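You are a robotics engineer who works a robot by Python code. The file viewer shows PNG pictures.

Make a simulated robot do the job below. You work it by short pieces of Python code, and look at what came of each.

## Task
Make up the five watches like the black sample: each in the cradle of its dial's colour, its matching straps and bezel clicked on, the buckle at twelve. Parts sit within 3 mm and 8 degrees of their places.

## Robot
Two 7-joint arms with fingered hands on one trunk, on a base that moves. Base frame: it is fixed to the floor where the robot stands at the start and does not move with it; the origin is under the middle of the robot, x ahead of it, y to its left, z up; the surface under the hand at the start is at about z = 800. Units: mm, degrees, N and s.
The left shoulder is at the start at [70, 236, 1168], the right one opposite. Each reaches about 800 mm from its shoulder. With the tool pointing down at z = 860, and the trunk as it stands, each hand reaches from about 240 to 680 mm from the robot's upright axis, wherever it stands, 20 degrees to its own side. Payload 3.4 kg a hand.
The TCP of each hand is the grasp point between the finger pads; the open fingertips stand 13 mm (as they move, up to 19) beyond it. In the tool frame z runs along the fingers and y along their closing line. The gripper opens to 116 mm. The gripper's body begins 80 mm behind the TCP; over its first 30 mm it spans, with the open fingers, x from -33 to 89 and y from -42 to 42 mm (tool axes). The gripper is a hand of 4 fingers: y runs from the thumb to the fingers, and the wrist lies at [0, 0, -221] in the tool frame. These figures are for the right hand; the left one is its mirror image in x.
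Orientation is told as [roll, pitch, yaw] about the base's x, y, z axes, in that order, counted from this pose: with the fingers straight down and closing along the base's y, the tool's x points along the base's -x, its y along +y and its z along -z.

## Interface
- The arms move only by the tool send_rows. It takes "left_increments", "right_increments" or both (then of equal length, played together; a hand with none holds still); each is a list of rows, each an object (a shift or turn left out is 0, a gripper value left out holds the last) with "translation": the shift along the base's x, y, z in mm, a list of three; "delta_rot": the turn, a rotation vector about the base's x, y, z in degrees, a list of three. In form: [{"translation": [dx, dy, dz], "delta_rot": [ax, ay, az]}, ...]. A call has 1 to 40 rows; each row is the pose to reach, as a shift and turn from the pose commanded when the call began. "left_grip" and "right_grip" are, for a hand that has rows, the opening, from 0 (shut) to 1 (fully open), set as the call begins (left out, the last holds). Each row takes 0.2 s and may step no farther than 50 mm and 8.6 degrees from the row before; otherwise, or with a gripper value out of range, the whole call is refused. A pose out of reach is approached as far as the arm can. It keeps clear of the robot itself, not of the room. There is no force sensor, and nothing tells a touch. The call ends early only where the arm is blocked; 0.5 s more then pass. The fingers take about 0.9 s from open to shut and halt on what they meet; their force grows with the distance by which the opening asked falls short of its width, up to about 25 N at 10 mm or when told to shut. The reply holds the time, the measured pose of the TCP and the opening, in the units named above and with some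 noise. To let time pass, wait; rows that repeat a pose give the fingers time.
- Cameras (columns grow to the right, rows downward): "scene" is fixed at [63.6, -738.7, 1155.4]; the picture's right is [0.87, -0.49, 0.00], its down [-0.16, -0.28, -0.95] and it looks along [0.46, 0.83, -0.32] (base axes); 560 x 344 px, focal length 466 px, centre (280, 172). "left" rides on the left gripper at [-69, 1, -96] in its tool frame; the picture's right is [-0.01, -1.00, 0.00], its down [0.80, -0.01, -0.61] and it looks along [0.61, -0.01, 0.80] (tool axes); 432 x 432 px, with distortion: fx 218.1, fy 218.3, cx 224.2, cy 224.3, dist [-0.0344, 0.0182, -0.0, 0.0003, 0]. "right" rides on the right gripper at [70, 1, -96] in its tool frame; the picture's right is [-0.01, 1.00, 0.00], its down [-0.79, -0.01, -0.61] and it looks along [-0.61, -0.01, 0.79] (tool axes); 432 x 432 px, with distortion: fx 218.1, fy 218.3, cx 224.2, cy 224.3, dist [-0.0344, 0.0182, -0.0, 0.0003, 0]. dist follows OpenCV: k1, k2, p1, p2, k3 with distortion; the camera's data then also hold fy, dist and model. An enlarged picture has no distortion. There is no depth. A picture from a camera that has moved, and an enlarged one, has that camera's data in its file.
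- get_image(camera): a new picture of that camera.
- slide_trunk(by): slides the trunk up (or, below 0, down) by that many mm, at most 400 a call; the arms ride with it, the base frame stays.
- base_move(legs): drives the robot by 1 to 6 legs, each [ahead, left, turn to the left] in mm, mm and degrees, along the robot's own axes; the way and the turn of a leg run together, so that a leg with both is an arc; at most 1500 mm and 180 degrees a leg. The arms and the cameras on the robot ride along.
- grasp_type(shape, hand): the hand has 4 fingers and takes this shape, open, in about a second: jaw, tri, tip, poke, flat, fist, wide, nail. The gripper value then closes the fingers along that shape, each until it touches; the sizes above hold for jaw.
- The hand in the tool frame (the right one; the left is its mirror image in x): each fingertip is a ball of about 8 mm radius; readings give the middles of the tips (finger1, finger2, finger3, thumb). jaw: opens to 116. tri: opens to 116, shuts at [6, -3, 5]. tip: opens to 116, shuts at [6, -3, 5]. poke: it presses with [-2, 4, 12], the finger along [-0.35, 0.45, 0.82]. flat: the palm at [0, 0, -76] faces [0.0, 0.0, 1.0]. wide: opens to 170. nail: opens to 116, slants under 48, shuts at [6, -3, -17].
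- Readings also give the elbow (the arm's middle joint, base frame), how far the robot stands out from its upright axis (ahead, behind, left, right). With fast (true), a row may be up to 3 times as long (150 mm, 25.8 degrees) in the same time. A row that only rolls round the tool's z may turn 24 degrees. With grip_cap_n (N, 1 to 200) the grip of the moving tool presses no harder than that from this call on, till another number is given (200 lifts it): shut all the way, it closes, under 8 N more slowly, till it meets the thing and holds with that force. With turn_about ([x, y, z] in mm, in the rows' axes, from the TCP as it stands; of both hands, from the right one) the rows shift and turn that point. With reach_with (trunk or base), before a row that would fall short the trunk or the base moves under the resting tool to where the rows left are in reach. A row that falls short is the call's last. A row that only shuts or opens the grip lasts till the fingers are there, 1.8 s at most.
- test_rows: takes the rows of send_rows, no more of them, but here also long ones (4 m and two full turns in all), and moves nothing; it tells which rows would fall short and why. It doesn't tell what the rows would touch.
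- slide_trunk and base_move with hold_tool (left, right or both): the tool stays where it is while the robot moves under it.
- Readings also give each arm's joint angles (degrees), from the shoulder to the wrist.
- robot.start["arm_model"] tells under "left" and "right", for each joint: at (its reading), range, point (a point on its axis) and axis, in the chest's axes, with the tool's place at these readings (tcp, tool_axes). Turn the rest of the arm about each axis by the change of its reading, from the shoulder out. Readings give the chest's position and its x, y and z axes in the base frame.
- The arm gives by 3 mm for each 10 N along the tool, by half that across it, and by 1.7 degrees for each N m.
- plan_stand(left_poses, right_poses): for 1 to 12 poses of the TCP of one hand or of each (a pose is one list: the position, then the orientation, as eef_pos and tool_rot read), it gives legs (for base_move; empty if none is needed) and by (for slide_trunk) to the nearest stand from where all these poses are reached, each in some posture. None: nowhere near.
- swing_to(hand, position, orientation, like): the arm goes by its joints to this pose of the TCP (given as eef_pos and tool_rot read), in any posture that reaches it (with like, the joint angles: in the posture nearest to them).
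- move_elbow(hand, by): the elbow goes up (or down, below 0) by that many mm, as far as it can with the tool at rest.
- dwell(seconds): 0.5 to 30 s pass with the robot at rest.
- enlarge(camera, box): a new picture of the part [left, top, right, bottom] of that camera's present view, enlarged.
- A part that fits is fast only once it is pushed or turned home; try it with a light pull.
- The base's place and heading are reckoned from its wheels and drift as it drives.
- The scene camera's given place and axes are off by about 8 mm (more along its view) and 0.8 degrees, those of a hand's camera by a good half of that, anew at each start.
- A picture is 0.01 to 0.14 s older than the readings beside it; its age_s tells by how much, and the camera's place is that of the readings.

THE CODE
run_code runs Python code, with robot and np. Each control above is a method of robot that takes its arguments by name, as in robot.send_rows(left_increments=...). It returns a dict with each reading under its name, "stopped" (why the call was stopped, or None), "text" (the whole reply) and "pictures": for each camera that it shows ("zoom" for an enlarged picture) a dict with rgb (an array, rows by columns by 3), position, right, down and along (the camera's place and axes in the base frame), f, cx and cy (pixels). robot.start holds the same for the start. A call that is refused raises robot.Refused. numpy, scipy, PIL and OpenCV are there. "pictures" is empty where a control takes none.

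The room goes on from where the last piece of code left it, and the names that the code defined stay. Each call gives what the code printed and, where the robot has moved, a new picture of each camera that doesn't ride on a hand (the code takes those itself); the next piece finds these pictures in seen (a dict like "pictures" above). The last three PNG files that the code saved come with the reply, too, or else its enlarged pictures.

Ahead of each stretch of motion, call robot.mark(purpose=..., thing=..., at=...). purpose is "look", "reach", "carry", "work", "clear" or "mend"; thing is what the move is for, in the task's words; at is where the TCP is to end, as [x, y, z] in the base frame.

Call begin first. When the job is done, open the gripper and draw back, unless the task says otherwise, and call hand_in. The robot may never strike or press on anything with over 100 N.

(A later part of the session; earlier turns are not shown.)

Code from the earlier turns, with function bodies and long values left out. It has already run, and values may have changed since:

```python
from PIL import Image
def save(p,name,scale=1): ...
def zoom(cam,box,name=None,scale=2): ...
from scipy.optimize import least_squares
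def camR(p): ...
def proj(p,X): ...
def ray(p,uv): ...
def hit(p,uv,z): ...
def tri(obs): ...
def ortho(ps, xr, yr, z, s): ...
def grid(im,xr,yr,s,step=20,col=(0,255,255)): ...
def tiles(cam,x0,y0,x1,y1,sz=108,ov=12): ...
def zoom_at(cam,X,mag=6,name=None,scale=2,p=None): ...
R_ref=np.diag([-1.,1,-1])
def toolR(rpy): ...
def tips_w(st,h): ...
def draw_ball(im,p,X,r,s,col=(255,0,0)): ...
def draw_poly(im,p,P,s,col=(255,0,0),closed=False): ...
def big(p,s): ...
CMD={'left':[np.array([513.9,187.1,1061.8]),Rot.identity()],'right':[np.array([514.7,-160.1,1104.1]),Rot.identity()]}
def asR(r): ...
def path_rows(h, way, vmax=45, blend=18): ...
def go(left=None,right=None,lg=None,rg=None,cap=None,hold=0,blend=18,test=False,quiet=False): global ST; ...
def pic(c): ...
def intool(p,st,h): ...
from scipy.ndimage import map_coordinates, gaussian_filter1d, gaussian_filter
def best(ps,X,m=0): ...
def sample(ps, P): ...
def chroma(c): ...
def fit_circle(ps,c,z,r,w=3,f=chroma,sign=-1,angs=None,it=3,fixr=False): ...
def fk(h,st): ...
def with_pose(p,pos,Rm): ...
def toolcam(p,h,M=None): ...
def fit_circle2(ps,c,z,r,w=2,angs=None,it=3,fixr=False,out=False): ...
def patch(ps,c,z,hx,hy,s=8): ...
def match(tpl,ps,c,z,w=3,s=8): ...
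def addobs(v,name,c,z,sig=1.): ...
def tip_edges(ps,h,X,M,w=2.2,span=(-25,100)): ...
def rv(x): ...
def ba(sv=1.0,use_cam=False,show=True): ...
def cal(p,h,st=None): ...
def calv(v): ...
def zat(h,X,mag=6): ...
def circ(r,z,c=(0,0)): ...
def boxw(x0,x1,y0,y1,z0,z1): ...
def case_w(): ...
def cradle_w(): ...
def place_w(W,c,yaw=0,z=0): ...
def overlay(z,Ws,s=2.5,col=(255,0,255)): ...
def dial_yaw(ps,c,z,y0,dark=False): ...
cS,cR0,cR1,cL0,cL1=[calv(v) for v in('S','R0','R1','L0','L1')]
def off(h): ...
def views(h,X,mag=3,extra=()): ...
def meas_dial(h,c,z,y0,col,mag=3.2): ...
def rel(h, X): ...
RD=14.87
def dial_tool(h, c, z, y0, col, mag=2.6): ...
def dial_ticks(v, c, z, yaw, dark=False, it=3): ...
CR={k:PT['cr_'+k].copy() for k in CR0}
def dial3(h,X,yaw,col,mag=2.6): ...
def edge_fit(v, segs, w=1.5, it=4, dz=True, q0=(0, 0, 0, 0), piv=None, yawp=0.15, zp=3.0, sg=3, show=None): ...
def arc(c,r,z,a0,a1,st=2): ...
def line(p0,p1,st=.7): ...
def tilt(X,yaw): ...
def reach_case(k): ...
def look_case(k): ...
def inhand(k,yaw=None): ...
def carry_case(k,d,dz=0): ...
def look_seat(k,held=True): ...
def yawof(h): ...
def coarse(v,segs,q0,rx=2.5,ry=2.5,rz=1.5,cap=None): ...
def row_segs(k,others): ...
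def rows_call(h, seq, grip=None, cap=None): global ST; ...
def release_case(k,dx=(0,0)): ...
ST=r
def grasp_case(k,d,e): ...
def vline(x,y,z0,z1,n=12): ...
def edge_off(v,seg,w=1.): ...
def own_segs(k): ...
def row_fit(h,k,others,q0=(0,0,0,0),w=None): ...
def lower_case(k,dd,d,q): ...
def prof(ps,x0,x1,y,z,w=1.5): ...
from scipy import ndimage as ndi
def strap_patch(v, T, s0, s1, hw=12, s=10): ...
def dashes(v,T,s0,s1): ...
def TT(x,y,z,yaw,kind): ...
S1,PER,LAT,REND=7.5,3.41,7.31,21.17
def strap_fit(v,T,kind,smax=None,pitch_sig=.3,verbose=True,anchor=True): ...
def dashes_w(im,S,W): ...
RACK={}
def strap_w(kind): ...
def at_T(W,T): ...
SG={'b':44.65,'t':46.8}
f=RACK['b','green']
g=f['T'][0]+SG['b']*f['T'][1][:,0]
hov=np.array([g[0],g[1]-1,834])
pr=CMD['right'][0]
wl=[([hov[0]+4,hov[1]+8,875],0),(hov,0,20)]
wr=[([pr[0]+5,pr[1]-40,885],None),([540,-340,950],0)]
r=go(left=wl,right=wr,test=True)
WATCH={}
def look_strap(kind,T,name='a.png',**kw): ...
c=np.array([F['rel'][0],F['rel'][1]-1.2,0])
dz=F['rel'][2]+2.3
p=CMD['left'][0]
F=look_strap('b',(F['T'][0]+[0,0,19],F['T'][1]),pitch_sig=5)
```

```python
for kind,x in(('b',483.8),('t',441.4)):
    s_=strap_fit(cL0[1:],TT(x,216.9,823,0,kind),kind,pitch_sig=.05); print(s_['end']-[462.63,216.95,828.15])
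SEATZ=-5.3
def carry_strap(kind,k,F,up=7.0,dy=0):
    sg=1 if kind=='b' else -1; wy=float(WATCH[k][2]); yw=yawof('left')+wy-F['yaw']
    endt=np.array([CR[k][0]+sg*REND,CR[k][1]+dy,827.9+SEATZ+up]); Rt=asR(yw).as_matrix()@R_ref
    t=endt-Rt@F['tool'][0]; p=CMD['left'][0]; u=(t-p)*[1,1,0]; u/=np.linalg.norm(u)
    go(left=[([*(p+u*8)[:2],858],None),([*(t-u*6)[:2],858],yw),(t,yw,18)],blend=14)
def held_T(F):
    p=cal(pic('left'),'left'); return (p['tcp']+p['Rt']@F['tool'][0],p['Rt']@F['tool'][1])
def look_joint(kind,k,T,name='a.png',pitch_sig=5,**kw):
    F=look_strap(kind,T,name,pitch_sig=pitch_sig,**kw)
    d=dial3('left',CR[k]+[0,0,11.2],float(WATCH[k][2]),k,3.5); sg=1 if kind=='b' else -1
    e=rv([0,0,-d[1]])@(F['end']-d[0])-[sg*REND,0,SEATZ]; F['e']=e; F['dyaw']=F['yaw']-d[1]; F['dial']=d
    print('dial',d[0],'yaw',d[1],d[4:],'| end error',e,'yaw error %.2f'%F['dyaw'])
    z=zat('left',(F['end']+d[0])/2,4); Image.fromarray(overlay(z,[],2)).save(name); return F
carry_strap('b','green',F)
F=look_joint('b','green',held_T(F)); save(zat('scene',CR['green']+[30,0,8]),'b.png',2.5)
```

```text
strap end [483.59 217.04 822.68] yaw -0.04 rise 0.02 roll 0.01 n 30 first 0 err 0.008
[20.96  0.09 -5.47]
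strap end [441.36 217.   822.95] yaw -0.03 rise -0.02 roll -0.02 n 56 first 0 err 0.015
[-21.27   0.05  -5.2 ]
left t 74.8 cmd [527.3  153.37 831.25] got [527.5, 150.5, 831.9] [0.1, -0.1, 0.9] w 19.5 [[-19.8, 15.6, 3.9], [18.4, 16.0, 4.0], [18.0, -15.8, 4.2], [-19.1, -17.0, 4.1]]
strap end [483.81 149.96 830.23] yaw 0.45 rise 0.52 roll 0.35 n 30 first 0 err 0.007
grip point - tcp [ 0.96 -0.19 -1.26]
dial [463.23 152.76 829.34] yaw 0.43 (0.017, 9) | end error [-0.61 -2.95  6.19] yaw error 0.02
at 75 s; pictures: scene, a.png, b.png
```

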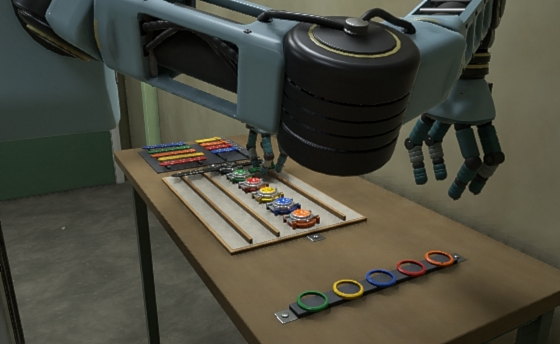

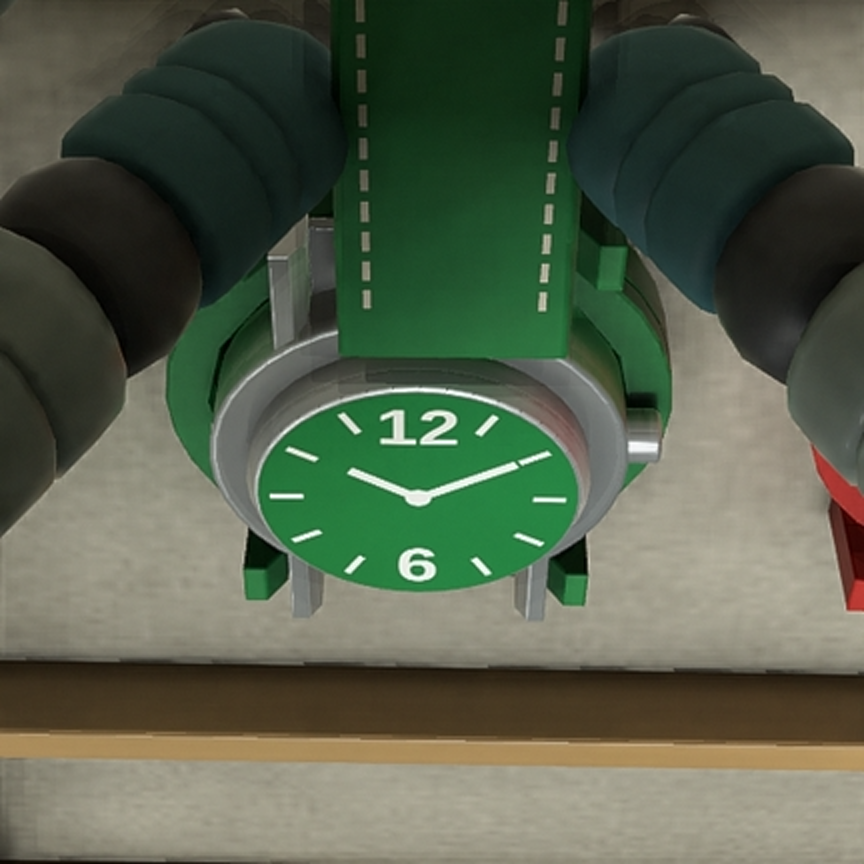

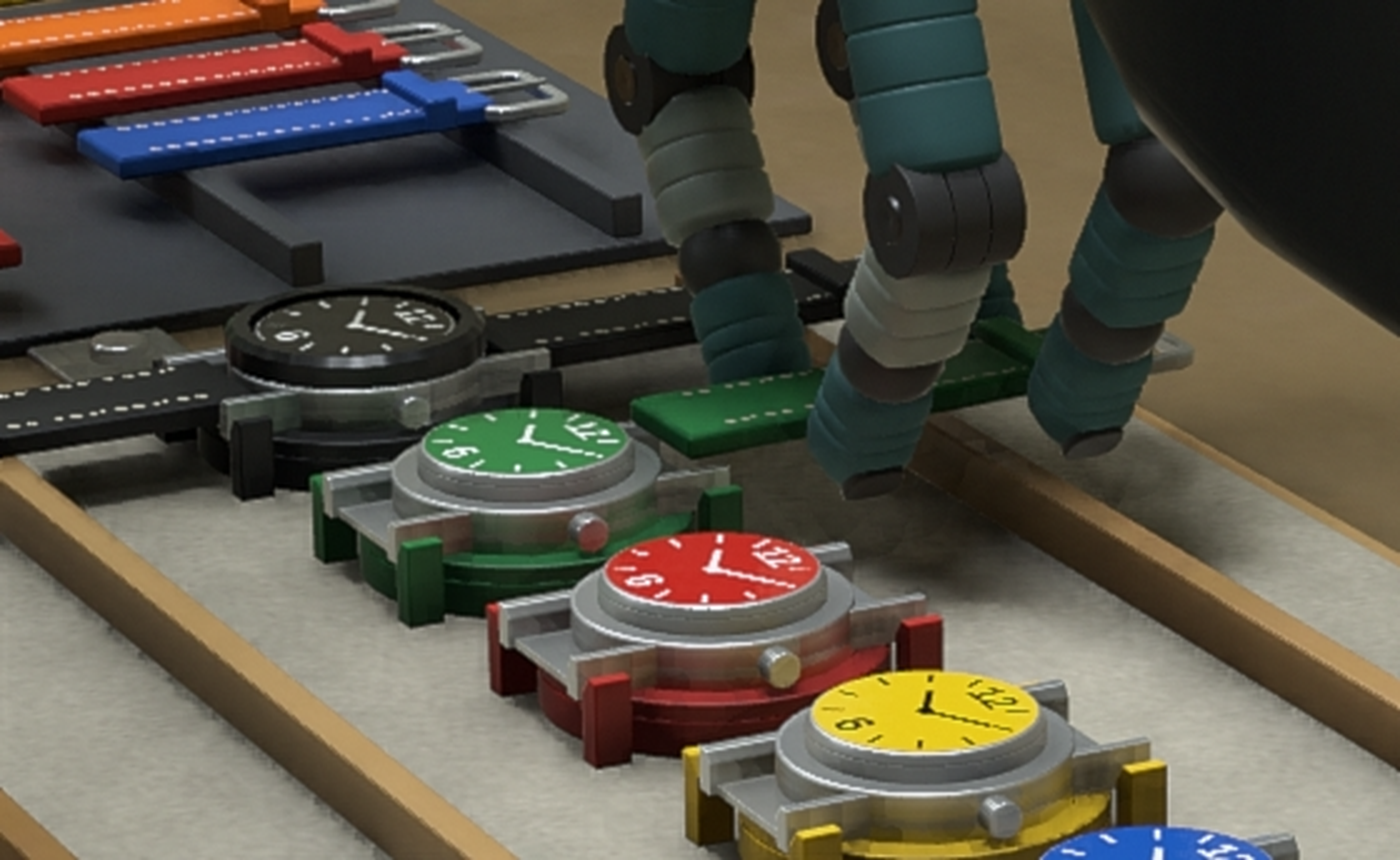

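```python
def lower_strap(kind,k,F,to,dx=0):
    p=CMD['left'][0]; e=F['e']; c=-(rv([0,0,F['dial'][1]])@np.array([e[0]-dx,e[1],0])); dz=to-e[2]; yw=yawof('left')-F['dyaw']
    arm=F['end']-ST['left_eef_pos']; c-=rv([0,0,-F['dyaw']])@arm-arm; c[2]=0
    rows_call('left',[(p+c,yw),(p+c+[0,0,dz*.35],yw),(p+c+[0,0,dz*.75],yw),(p+c+[0,0,dz],yw)])
    return look_joint(kind,k,held_T(F))
F=lower_strap('b','green',F,1.0); save(zat('scene',CR['green']+[30,0,8]),'b.png',2.5)
```

```text
left t 75.8 cmd [527.89 156.31 826.06] got [528.6, 154.8, 827.9] [0.1, 0.0, 0.9] w 19.7 [[-19.8, 15.6, 3.9], [18.4, 16.0, 4.0], [18.0, -15.8, 4.2], [-19.1, -17.0, 4.1]]
strap end [485.02 154.33 827.81] yaw 0.23 rise -1.28 roll 1.13 n 30 first 0 err 0.007
grip point - tcp [ 1.06 -0.28 -1.09]
dial [468.91 152.73 832.93] yaw -0.83 (0.04, 9) | end error [-5.08  1.84  0.18] yaw error 1.06
at 76 s; pictures: scene, a.png, b.png
```

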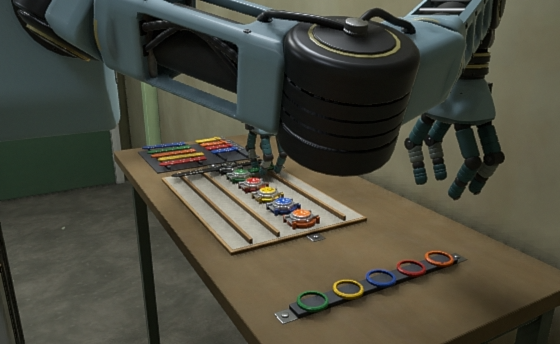

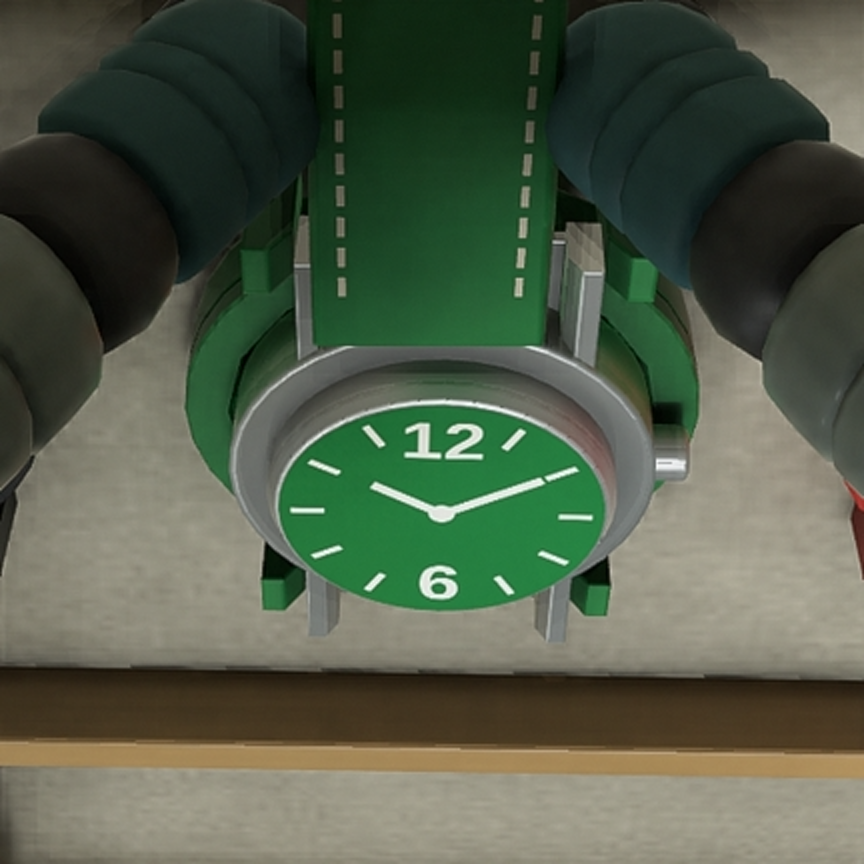

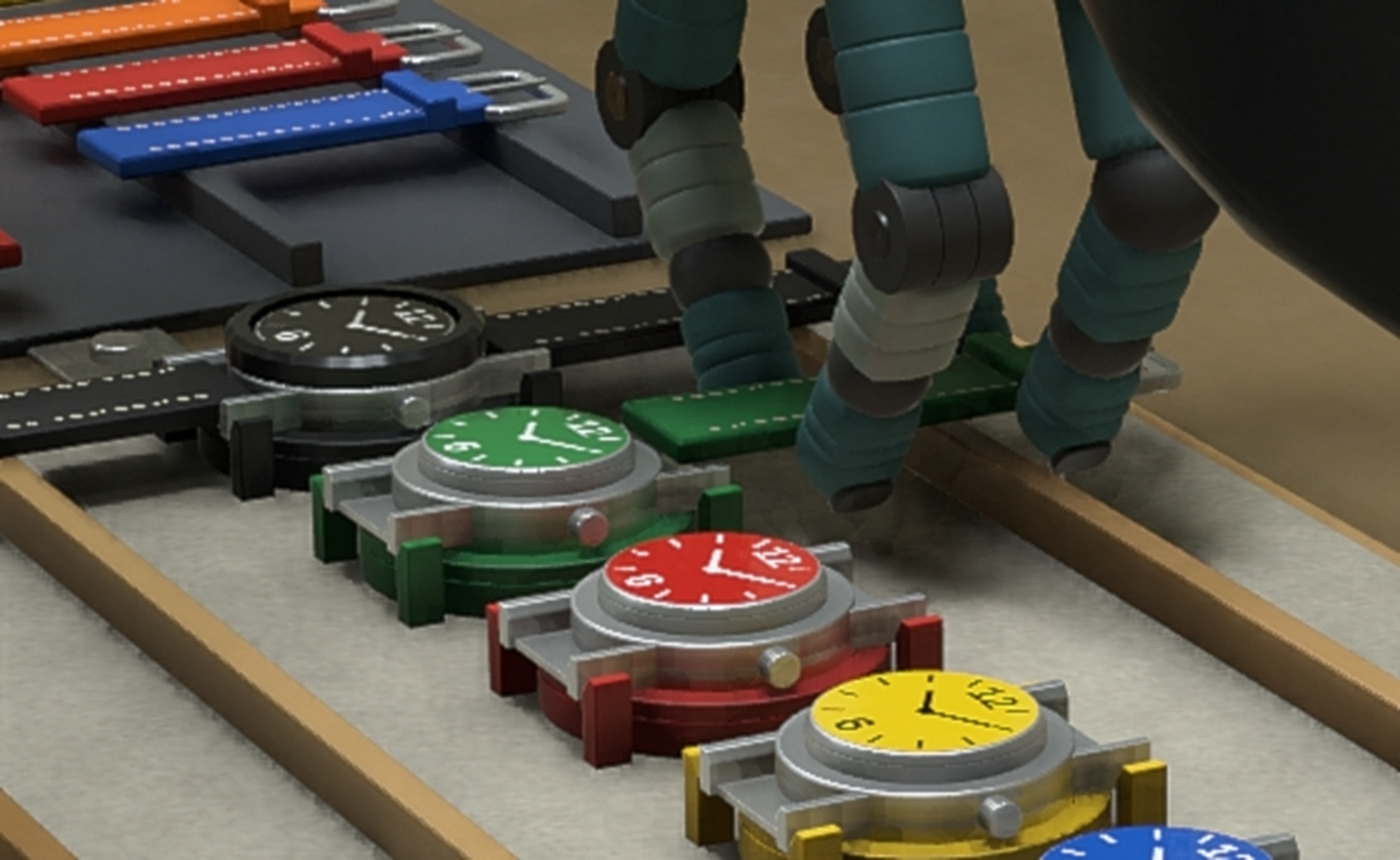

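```python
p=CMD['left'][0]
rows_call('left',[(p+[-.3,-.7,1.2],None),(p+[-.4,-1.4,1.2],None),(p+[-.4,-1.4,.3],None)])
F=look_joint('b','green',held_T(F)); save(zat('scene',CR['green']+[30,0,8]),'b.png',2.5)
```

```text
left t 76.9 cmd [527.49 154.91 826.36] got [526.7, 152.7, 825.4] [0.1, -0.1, 0.9] w 19.5 [[-19.8, 15.6, 3.9], [18.4, 16.0, 4.0], [18.0, -15.8, 4.2], [-19.1, -17.0, 4.1]]
strap end [483.04 152.19 823.82] yaw 0.29 rise 0.43 roll 0.42 n 30 first 0 err 0.006
grip point - tcp [ 0.99 -0.29 -1.25]
dial [462.46 152.32 827.96] yaw 0.27 (0.013, 9) | end error [-0.6  -0.23  1.16] yaw error 0.02
at 77 s; pictures: scene, a.png, b.png
```

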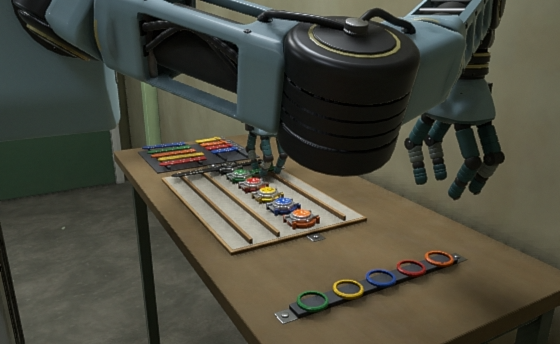

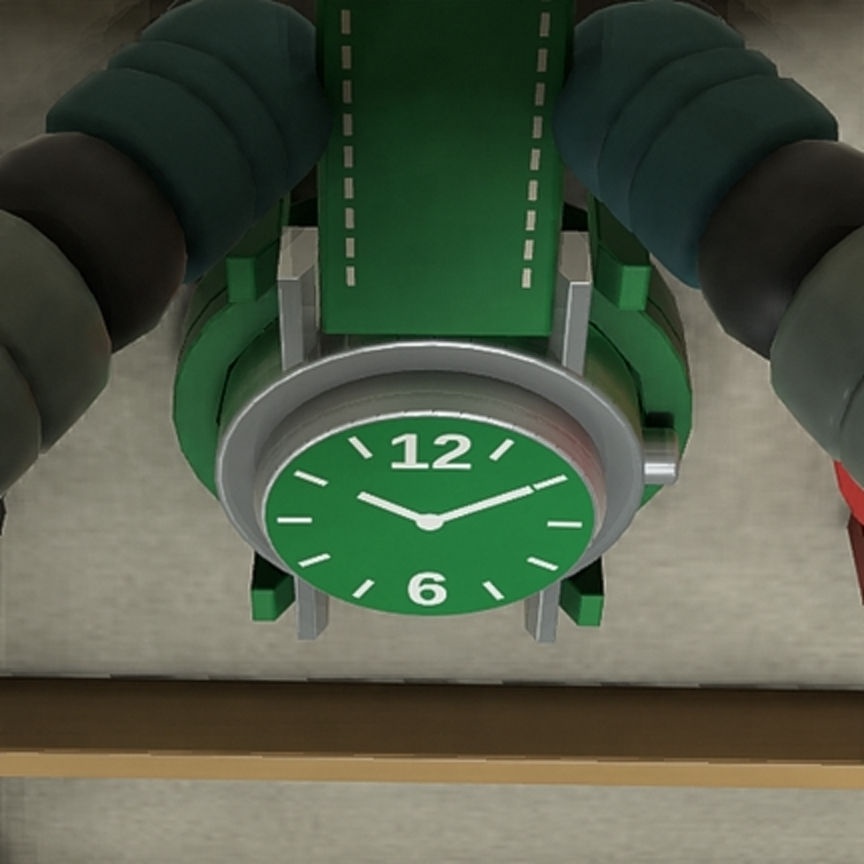

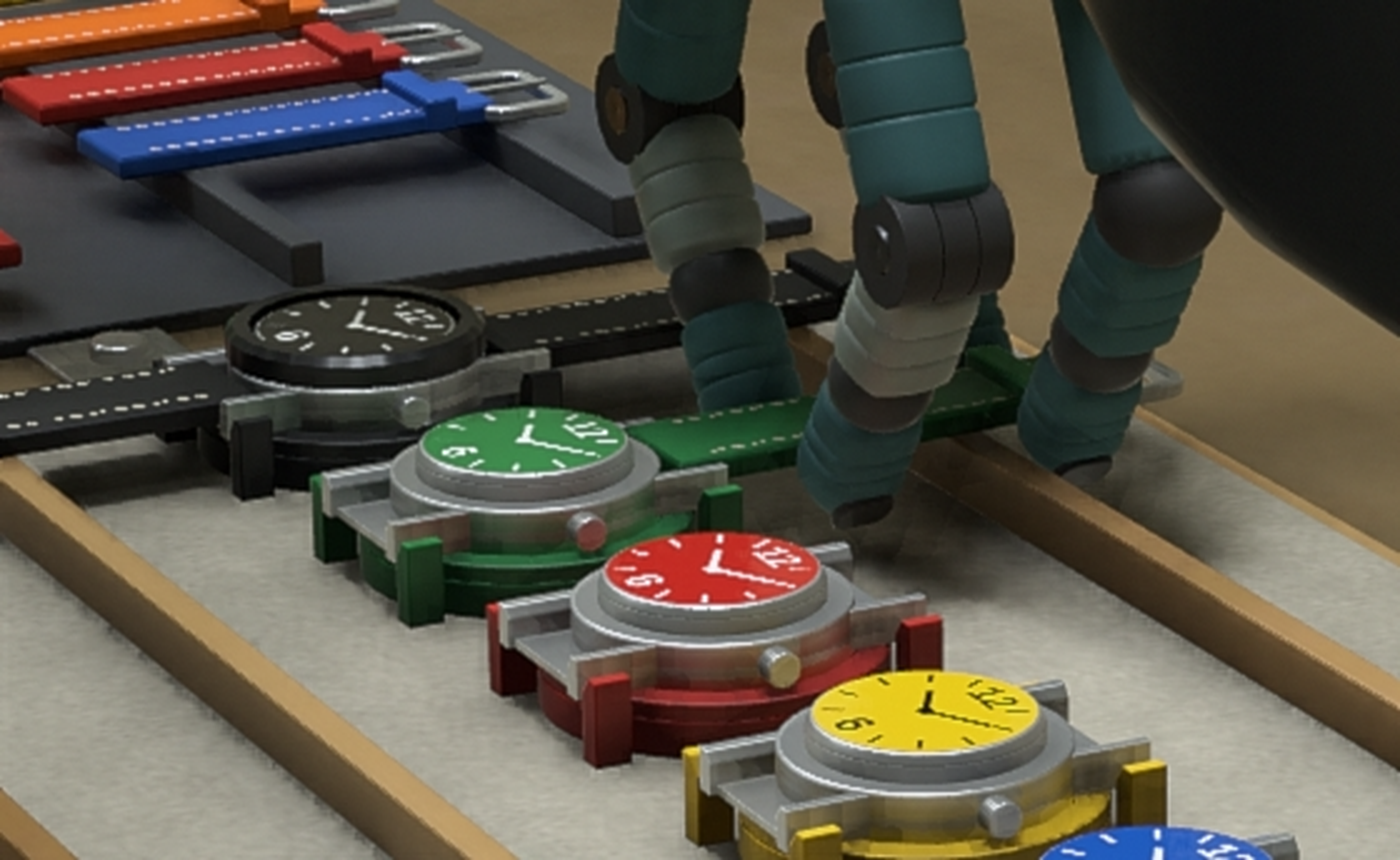

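```python
robot.mark(purpose='work',thing='green buckle strap',at=[528,153,823])
p=CMD['left'][0]
rows_call('left',[(p+[.3,.1,-1.2],None),(p+[.3,.1,-2.6],None)])
F=look_joint('b','green',held_T(F)); save(zat('scene',CR['green']+[30,0,8]),'b.png',2.5)
```

```text
left t 78.0 cmd [527.79 155.01 823.76] got [528.0, 153.2, 823.6] [0.1, -0.1, 0.9] w 19.5 [[-19.8, 15.6, 3.9], [18.4, 16.0, 4.0], [18.0, -15.8, 4.2], [-19.1, -17.0, 4.1]]
strap end [484.36 152.73 822.71] yaw 0.25 rise -0.03 roll 0.05 n 30 first 0 err 0.006
grip point - tcp [ 1.01 -0.28 -0.91]
dial [463.54 152.61 828.04] yaw 0.25 (0.022, 9) | end error [-0.35  0.03 -0.02] yaw error -0.00
at 78 s; pictures: scene, a.png, b.png
```

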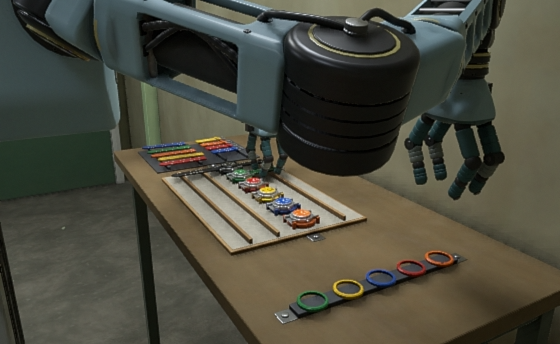

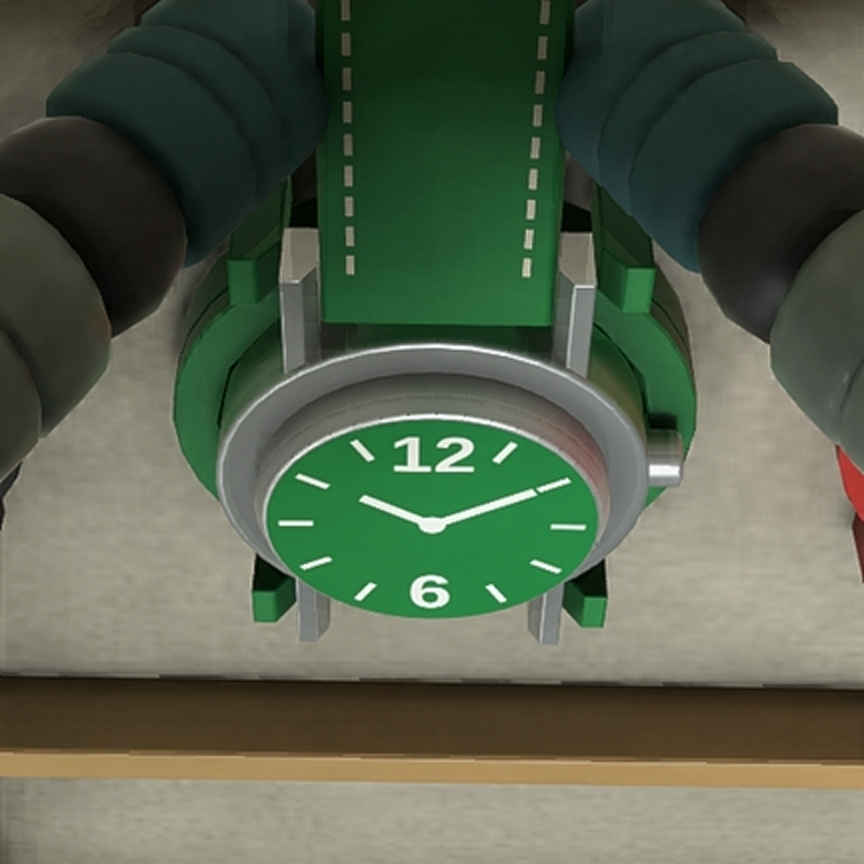

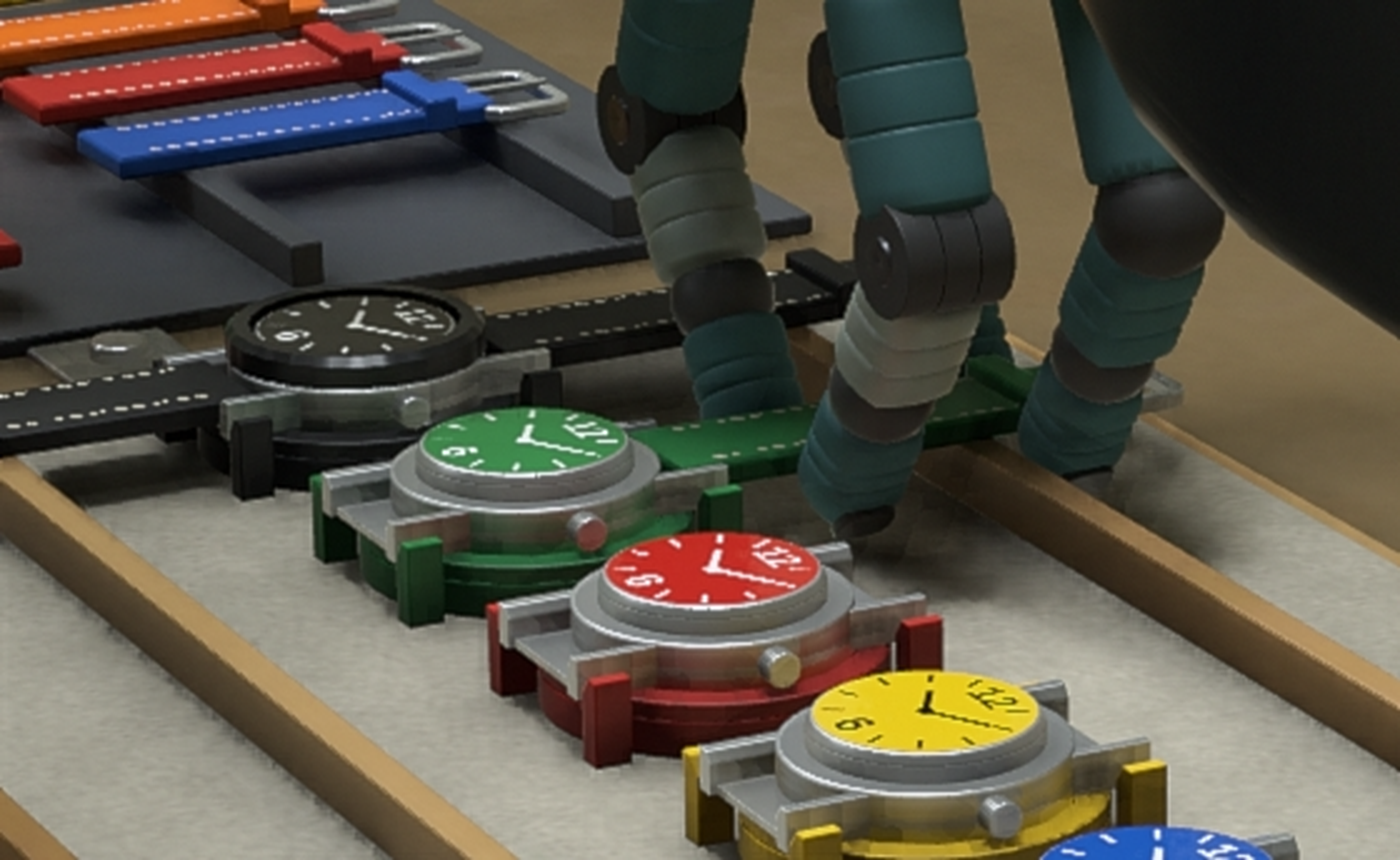

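```python
def dial_side(k):
    v=[zat('scene',CR[k]+[0,0,10])]; return v[0]
z0=dial_side('green')
p=CMD['left'][0]
rows_call('left',[(p+[0,0,2],None),(p+[0,0,4],None)])
F2=look_joint('b','green',held_T(F)); z1=dial_side('green')
a=big(z0,2.5)[250:600,350:1250];b=big(z1,2.5)[250:600,350:1250]
Image.fromarray(np.vstack([a,b])).save('b.png')
```

```text
left t 78.8 cmd [527.79 155.01 827.76] got [527.7, 153.2, 826.4] [0.1, -0.1, 0.9] w 19.2 [[-19.7, 15.9, 4.3], [18.7, 15.5, 3.9], [18.0, -15.8, 4.2], [-19.1, -17.0, 4.1]]
strap end [483.92 151.96 824.34] yaw 1.15 rise 0.80 roll -0.31 n 30 first 0 err 0.006
grip point - tcp [ 0.86 -0.35 -1.44]
dial [462.61 151.52 828.97] yaw 0.99 (0.055, 9) | end error [0.15 0.07 0.67] yaw error 0.16
at 79 s; pictures: scene, a.png, b.png
```

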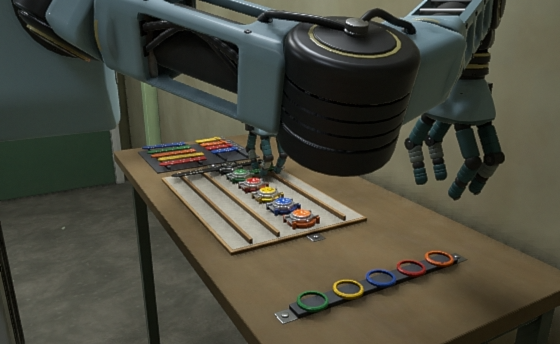

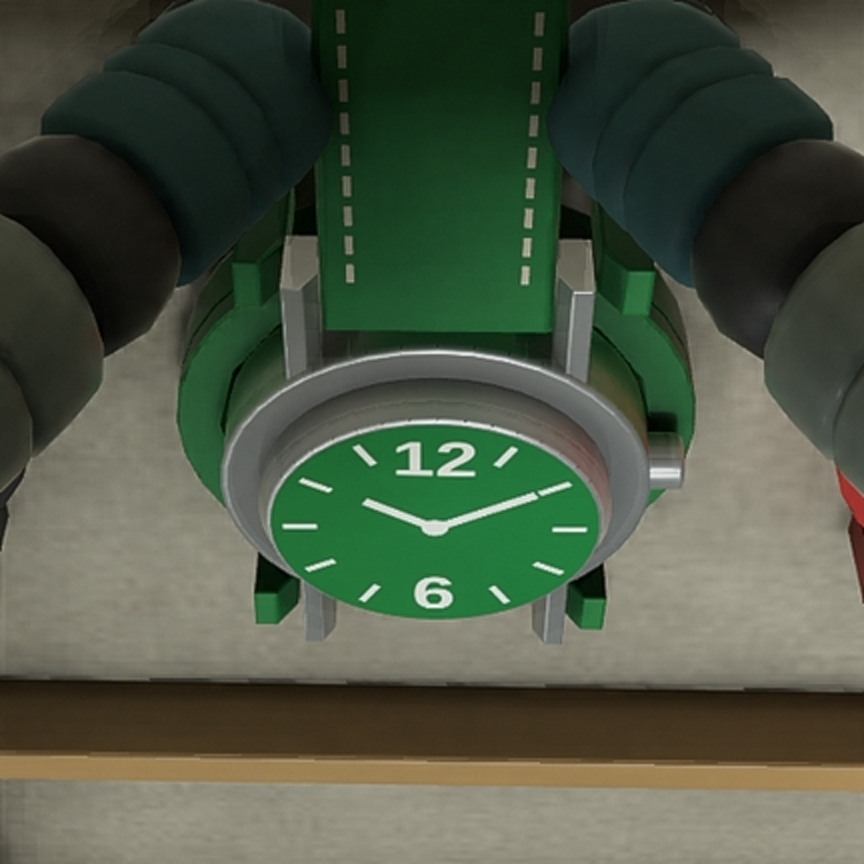

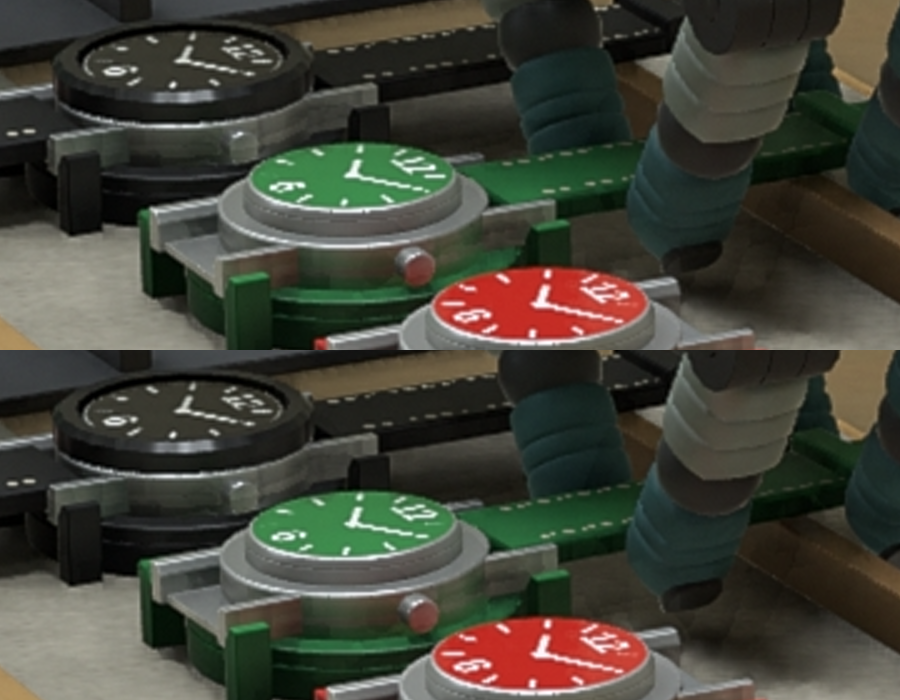

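```python
p=CMD['left'][0]
rows_call('left',[(p+[0,0,-1.8],None),(p+[0,0,-3.4],None)])
F3=look_joint('b','green',held_T(F))
def go_rack(kind,k,sg=None,dy=-.8):
    # let go, rise, and come down over the next strap in one flow
    f=RACK[kind,k]; s=SG[kind] if sg is None else sg; SG[kind]=s; g=f['T'][0]+s*f['T'][1][:,0]; hov=np.array([g[0]-.3,g[1]+dy,833.5]); p=CMD['left'][0]; yw=f['yaw']
    robot.mark(purpose='clear',thing='strap',at=(p+[0,0,14]).tolist())
    rows_call('left',[(p,None),(p+[0,0,3],None),(p+[0,0,14],None)],grip=24/116)
    robot.mark(purpose='reach',thing=k+(' buckle strap' if kind=='b' else ' pointed strap'),at=[g[0],g[1],819])
    p=CMD['left'][0]; u=(hov-p)*[1,1,0]; u/=np.linalg.norm(u)
    go(left=[([*(p+u*8)[:2],858],None),([*(hov-u*8)[:2],858],yw),(hov,yw,18)],blend=14)
    return look_strap(kind,f['T'])
F=go_rack('b','blue'); save(zat('scene',CR['green']+[30,0,8]),'b.png',2.5)
```

```text
left t 79.5 cmd [527.79 155.01 824.36] got [528.4, 154.5, 824.0] [0.1, -0.1, 0.9] w 19.2 [[-19.7, 15.9, 4.3], [18.7, 15.5, 3.9], [18.0, -15.8, 4.2], [-19.1, -17.0, 4.1]]
strap end [484.75 153.32 822.93] yaw 1.09 rise -0.18 roll 0.16 n 30 first 0 err 0.006
grip point - tcp [ 0.99 -0.33 -1.21]
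dial [464.16 152.87 828.36] yaw 1.22 (0.013, 9) | end error [-0.58  0.01 -0.13] yaw error -0.13
left t 81.2 cmd [527.79 155.01 838.36] got [528.0, 153.8, 837.8] [0.1, -0.1, 0.9] w 24.4 [[-19.1, 19.9, 4.5], [18.8, 18.8, 4.0], [19.1, -20.6, 5.1], [-19.0, -19.5, 3.9]]
left t 83.5 cmd [522.57 367.58 833.5 ] got [521.8, 368.6, 833.0] [-0.1, 0.2, 0.1] w 24.4 [[-19.1, 19.9, 4.5], [18.8, 18.8, 4.0], [19.1, -20.6, 5.1], [-19.0, -19.5, 3.9]]
strap end [477.72 367.44 817.34] yaw 0.34 rise -0.06 roll 0.08 n 30 first 0 err 0.012
grip point - tcp [  0.57  -0.9  -15.7 ]
at 83 s; pictures: scene, a.png, b.png
```

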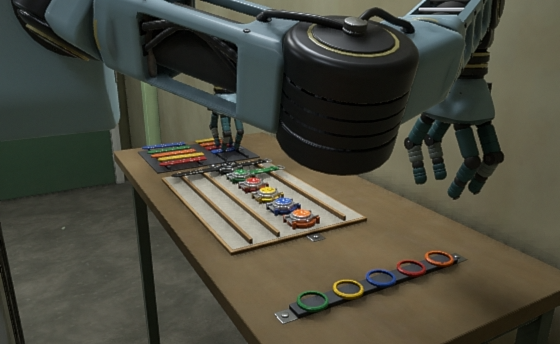

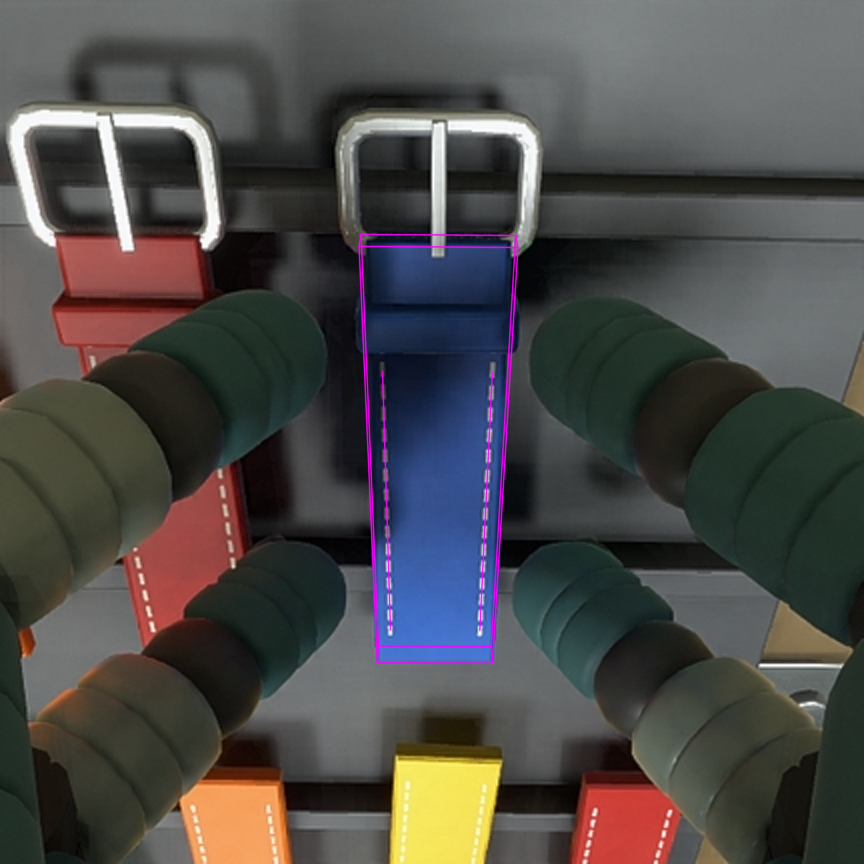

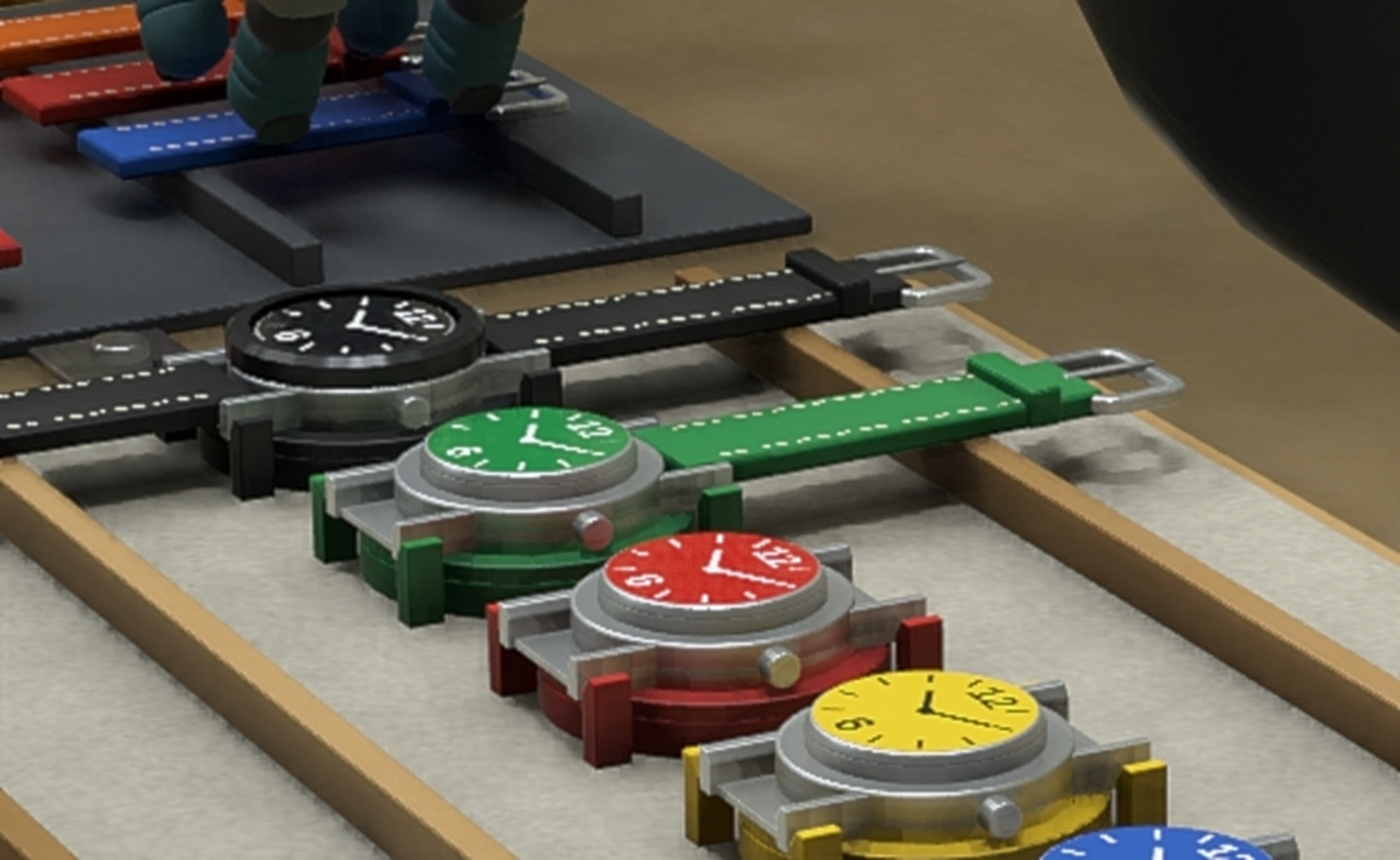

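```python
def grasp_strap(kind,k,F,oy=-.7):
    p=CMD['left'][0]; yw=yawof('left')+F['yaw']-ST['left_tool_rot'][2]; c=np.array([F['rel'][0],F['rel'][1]+oy,0]); dz=F['rel'][2]+2.3
    rows_call('left',[(p+c+[0,0,-1],yw),(p+c+[0,0,dz*.4],yw),(p+c+[0,0,dz*.8],yw),(p+c+[0,0,dz],yw)])
    F=look_strap(kind,F['T'])
    assert -3.3<F['rel'][2]<-.9 and abs(F['rel'][1])<3.2,'tips not at the strap height'
    p=CMD['left'][0]
    rows_call('left',[(p+[0,F['rel'][1]*.5,0],None)]*2,grip=15.5/116,cap=5)
    F=look_strap(kind,F['T'],pitch_sig=5)
    sg=1 if kind=='b' else -1
    robot.mark(purpose='carry',thing=k+(' buckle strap' if kind=='b' else ' pointed strap'),at=[CR[k][0]+sg*(REND+SG[kind]),CR[k][1],824])
    assert ST['left_width']>17 and abs(F['rise'])<2.5
    return F
def carry_strap(kind,k,F,up=7.0,dy=1.6):
    sg=1 if kind=='b' else -1; wy=float(WATCH[k][2]); yw=yawof('left')+wy-F['yaw']
    endt=np.array([CR[k][0]+sg*REND+.3,CR[k][1]+dy,827.9+SEATZ+up]); Rt=asR(yw).as_matrix()@R_ref
    t=endt-Rt@F['tool'][0]; p=CMD['left'][0]; u=(t-p)*[1,1,0]; u/=np.linalg.norm(u)
    way=[(p+[0,0,16],None,10),([*(p+u*8)[:2],860],None),([*(t-u*6)[:2],860],yw),(t,yw,18)]
    r=go(left=way,blend=12,test=True); assert 'every row' in r['text']
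    go(left=way,blend=12)
    return look_joint(kind,k,held_T(F))
F=grasp_strap('b','blue',F)
F=carry_strap('b','blue',F); save(zat('scene',CR['blue']+[30,0,8]),'b.png',2.5)
```

```text
left t 85.2 cmd [523.14 365.98 820.1 ] got [524.1, 365.2, 819.8] [-0.1, 0.3, 0.5] w 24.5 [[-19.1, 19.9, 4.5], [18.8, 18.8, 4.0], [19.1, -20.6, 5.1], [-19.0, -19.5, 3.9]]
strap end [479.51 366.94 816.68] yaw 0.14 rise 0.04 roll -0.01 n 30 first 0 err 0.011
grip point - tcp [ 0.06  1.85 -3.09]
left t 86.3 cmd [523.14 366.91 820.1 ] got [523.6, 366.5, 820.3] [-0.1, 0.3, 0.5] w 20.4 [[-17.8, 16.2, 4.4], [18.6, 16.4, 4.3], [18.5, -16.4, 4.0], [-18.6, -17.4, 4.0]]
strap end [478.58 366.65 817.51] yaw -0.36 rise -0.26 roll 0.32 n 30 first 0 err 0.008
grip point - tcp [-0.37 -0.13 -3.  ]
14 every row is in reach
left fingertips at the last pose, as now bent (base frame): [[548.0, -21.0, 828.0], [510.0, -22.0, 828.0], [510.0, -54.0, 828.0], [548.0, -54.0, 828.0]]
left t 89.7 cmd [529.07 -37.05 832.78] got [530.2, -39.7, 833.5] [0.0, -0.1, 1.0] w 20.1 [[-17.8, 16.2, 4.4], [18.6, 16.4, 4.3], [18.5, -16.4, 4.0], [-18.6, -17.4, 4.0]]
strap end [485.33 -39.91 830.26] yaw 0.25 rise 0.06 roll 0.57 n 30 first 0 err 0.006
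grip point - tcp [-0.22 -0.01 -3.19]
dial [462.68 -40.79 828.9 ] yaw 0.43 (0.013, 9) | end error [1.49 0.71 6.66] yaw error -0.18
at 90 s; pictures: scene, a.png, b.png
```

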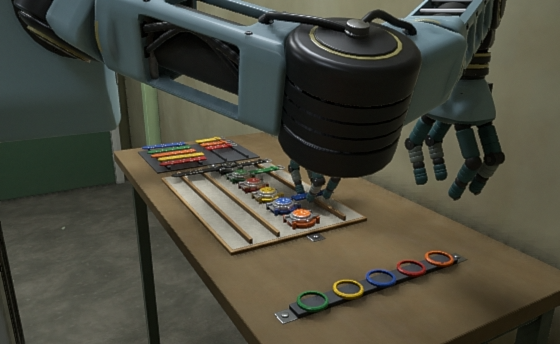

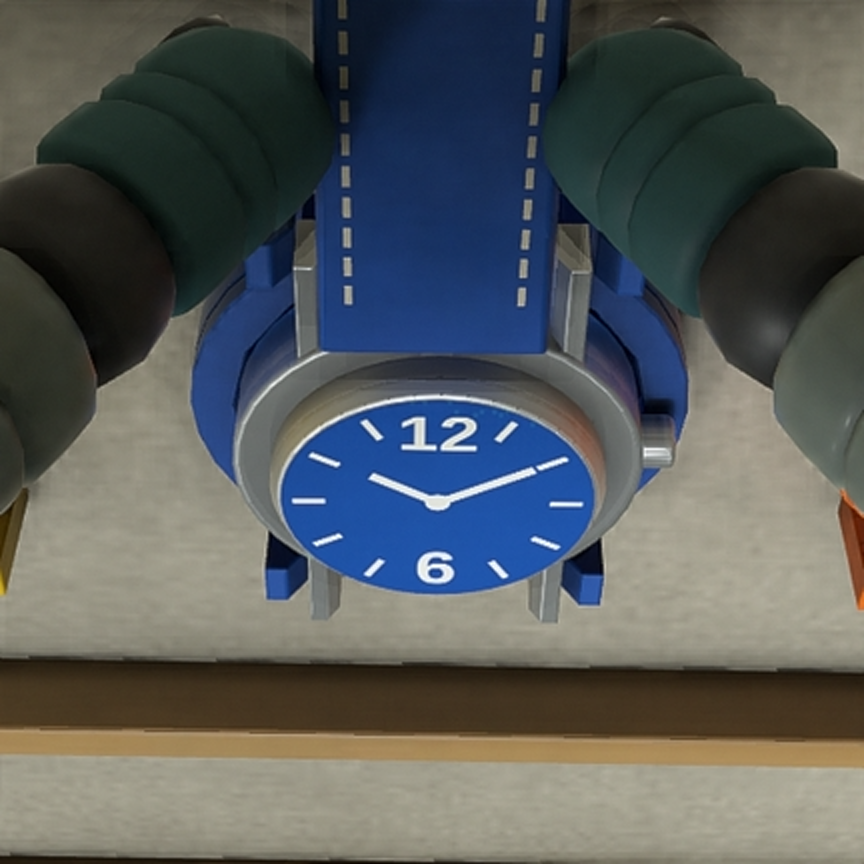

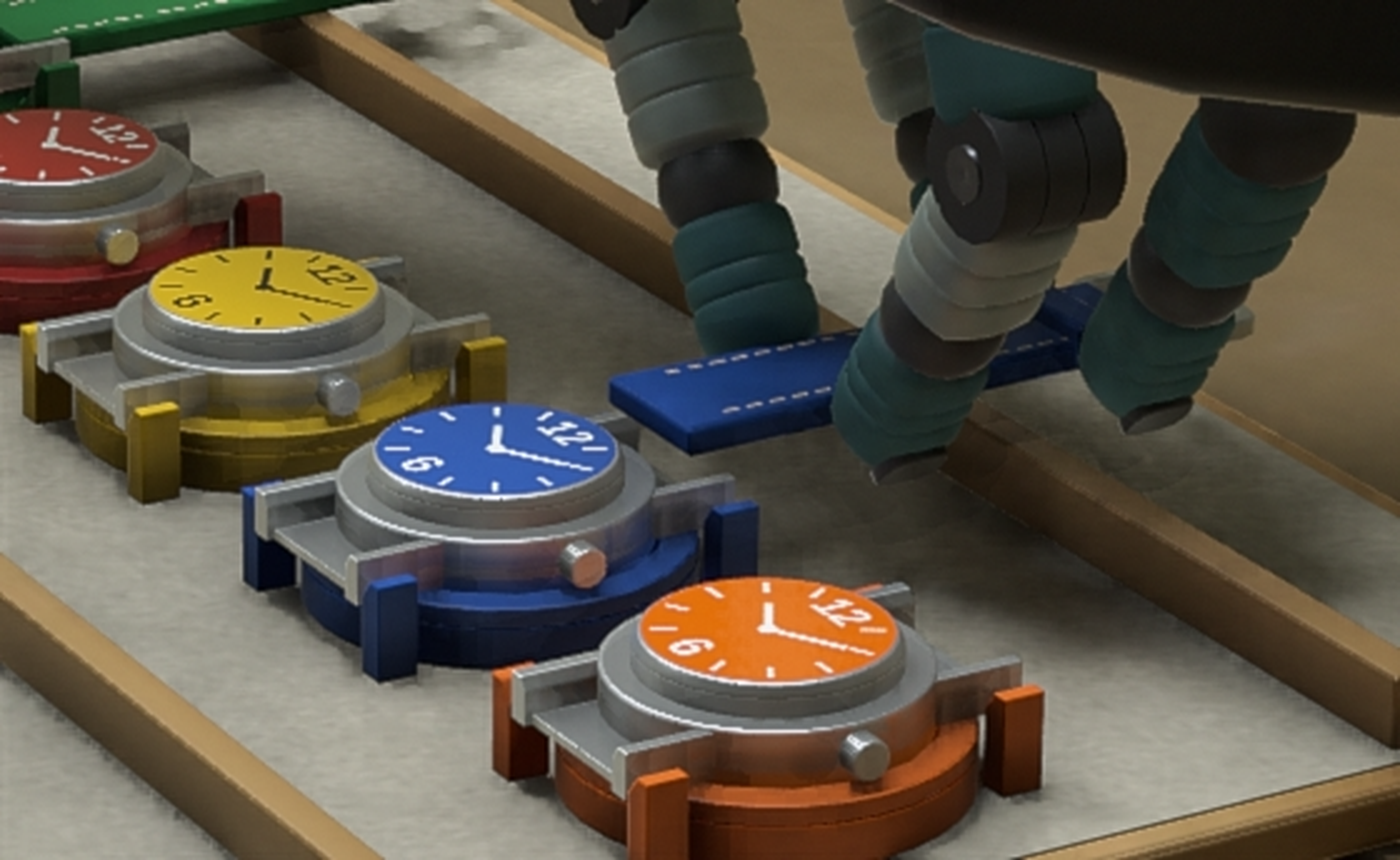

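```python
F=lower_strap('b','blue',F,2.0,dx=-.2); save(zat('scene',CR['blue']+[30,0,8]),'b.png',2.5)
```

```text
left t 90.8 cmd [527.39 -37.64 828.12] got [528.3, -39.1, 827.6] [0.2, 0.0, 1.5] w 20.1 [[-17.8, 16.2, 4.4], [18.6, 16.4, 4.3], [18.5, -16.4, 4.0], [-18.6, -17.4, 4.0]]
strap end [483.49 -39.69 824.45] yaw 0.79 rise 0.03 roll 0.69 n 30 first 0 err 0.006
grip point - tcp [-0.16  0.03 -3.13]
dial [462.23 -39.61 827.89] yaw 0.5 (0.015, 9) | end error [ 0.09 -0.27  1.86] yaw error 0.29
at 91 s; pictures: scene, a.png, b.png
```

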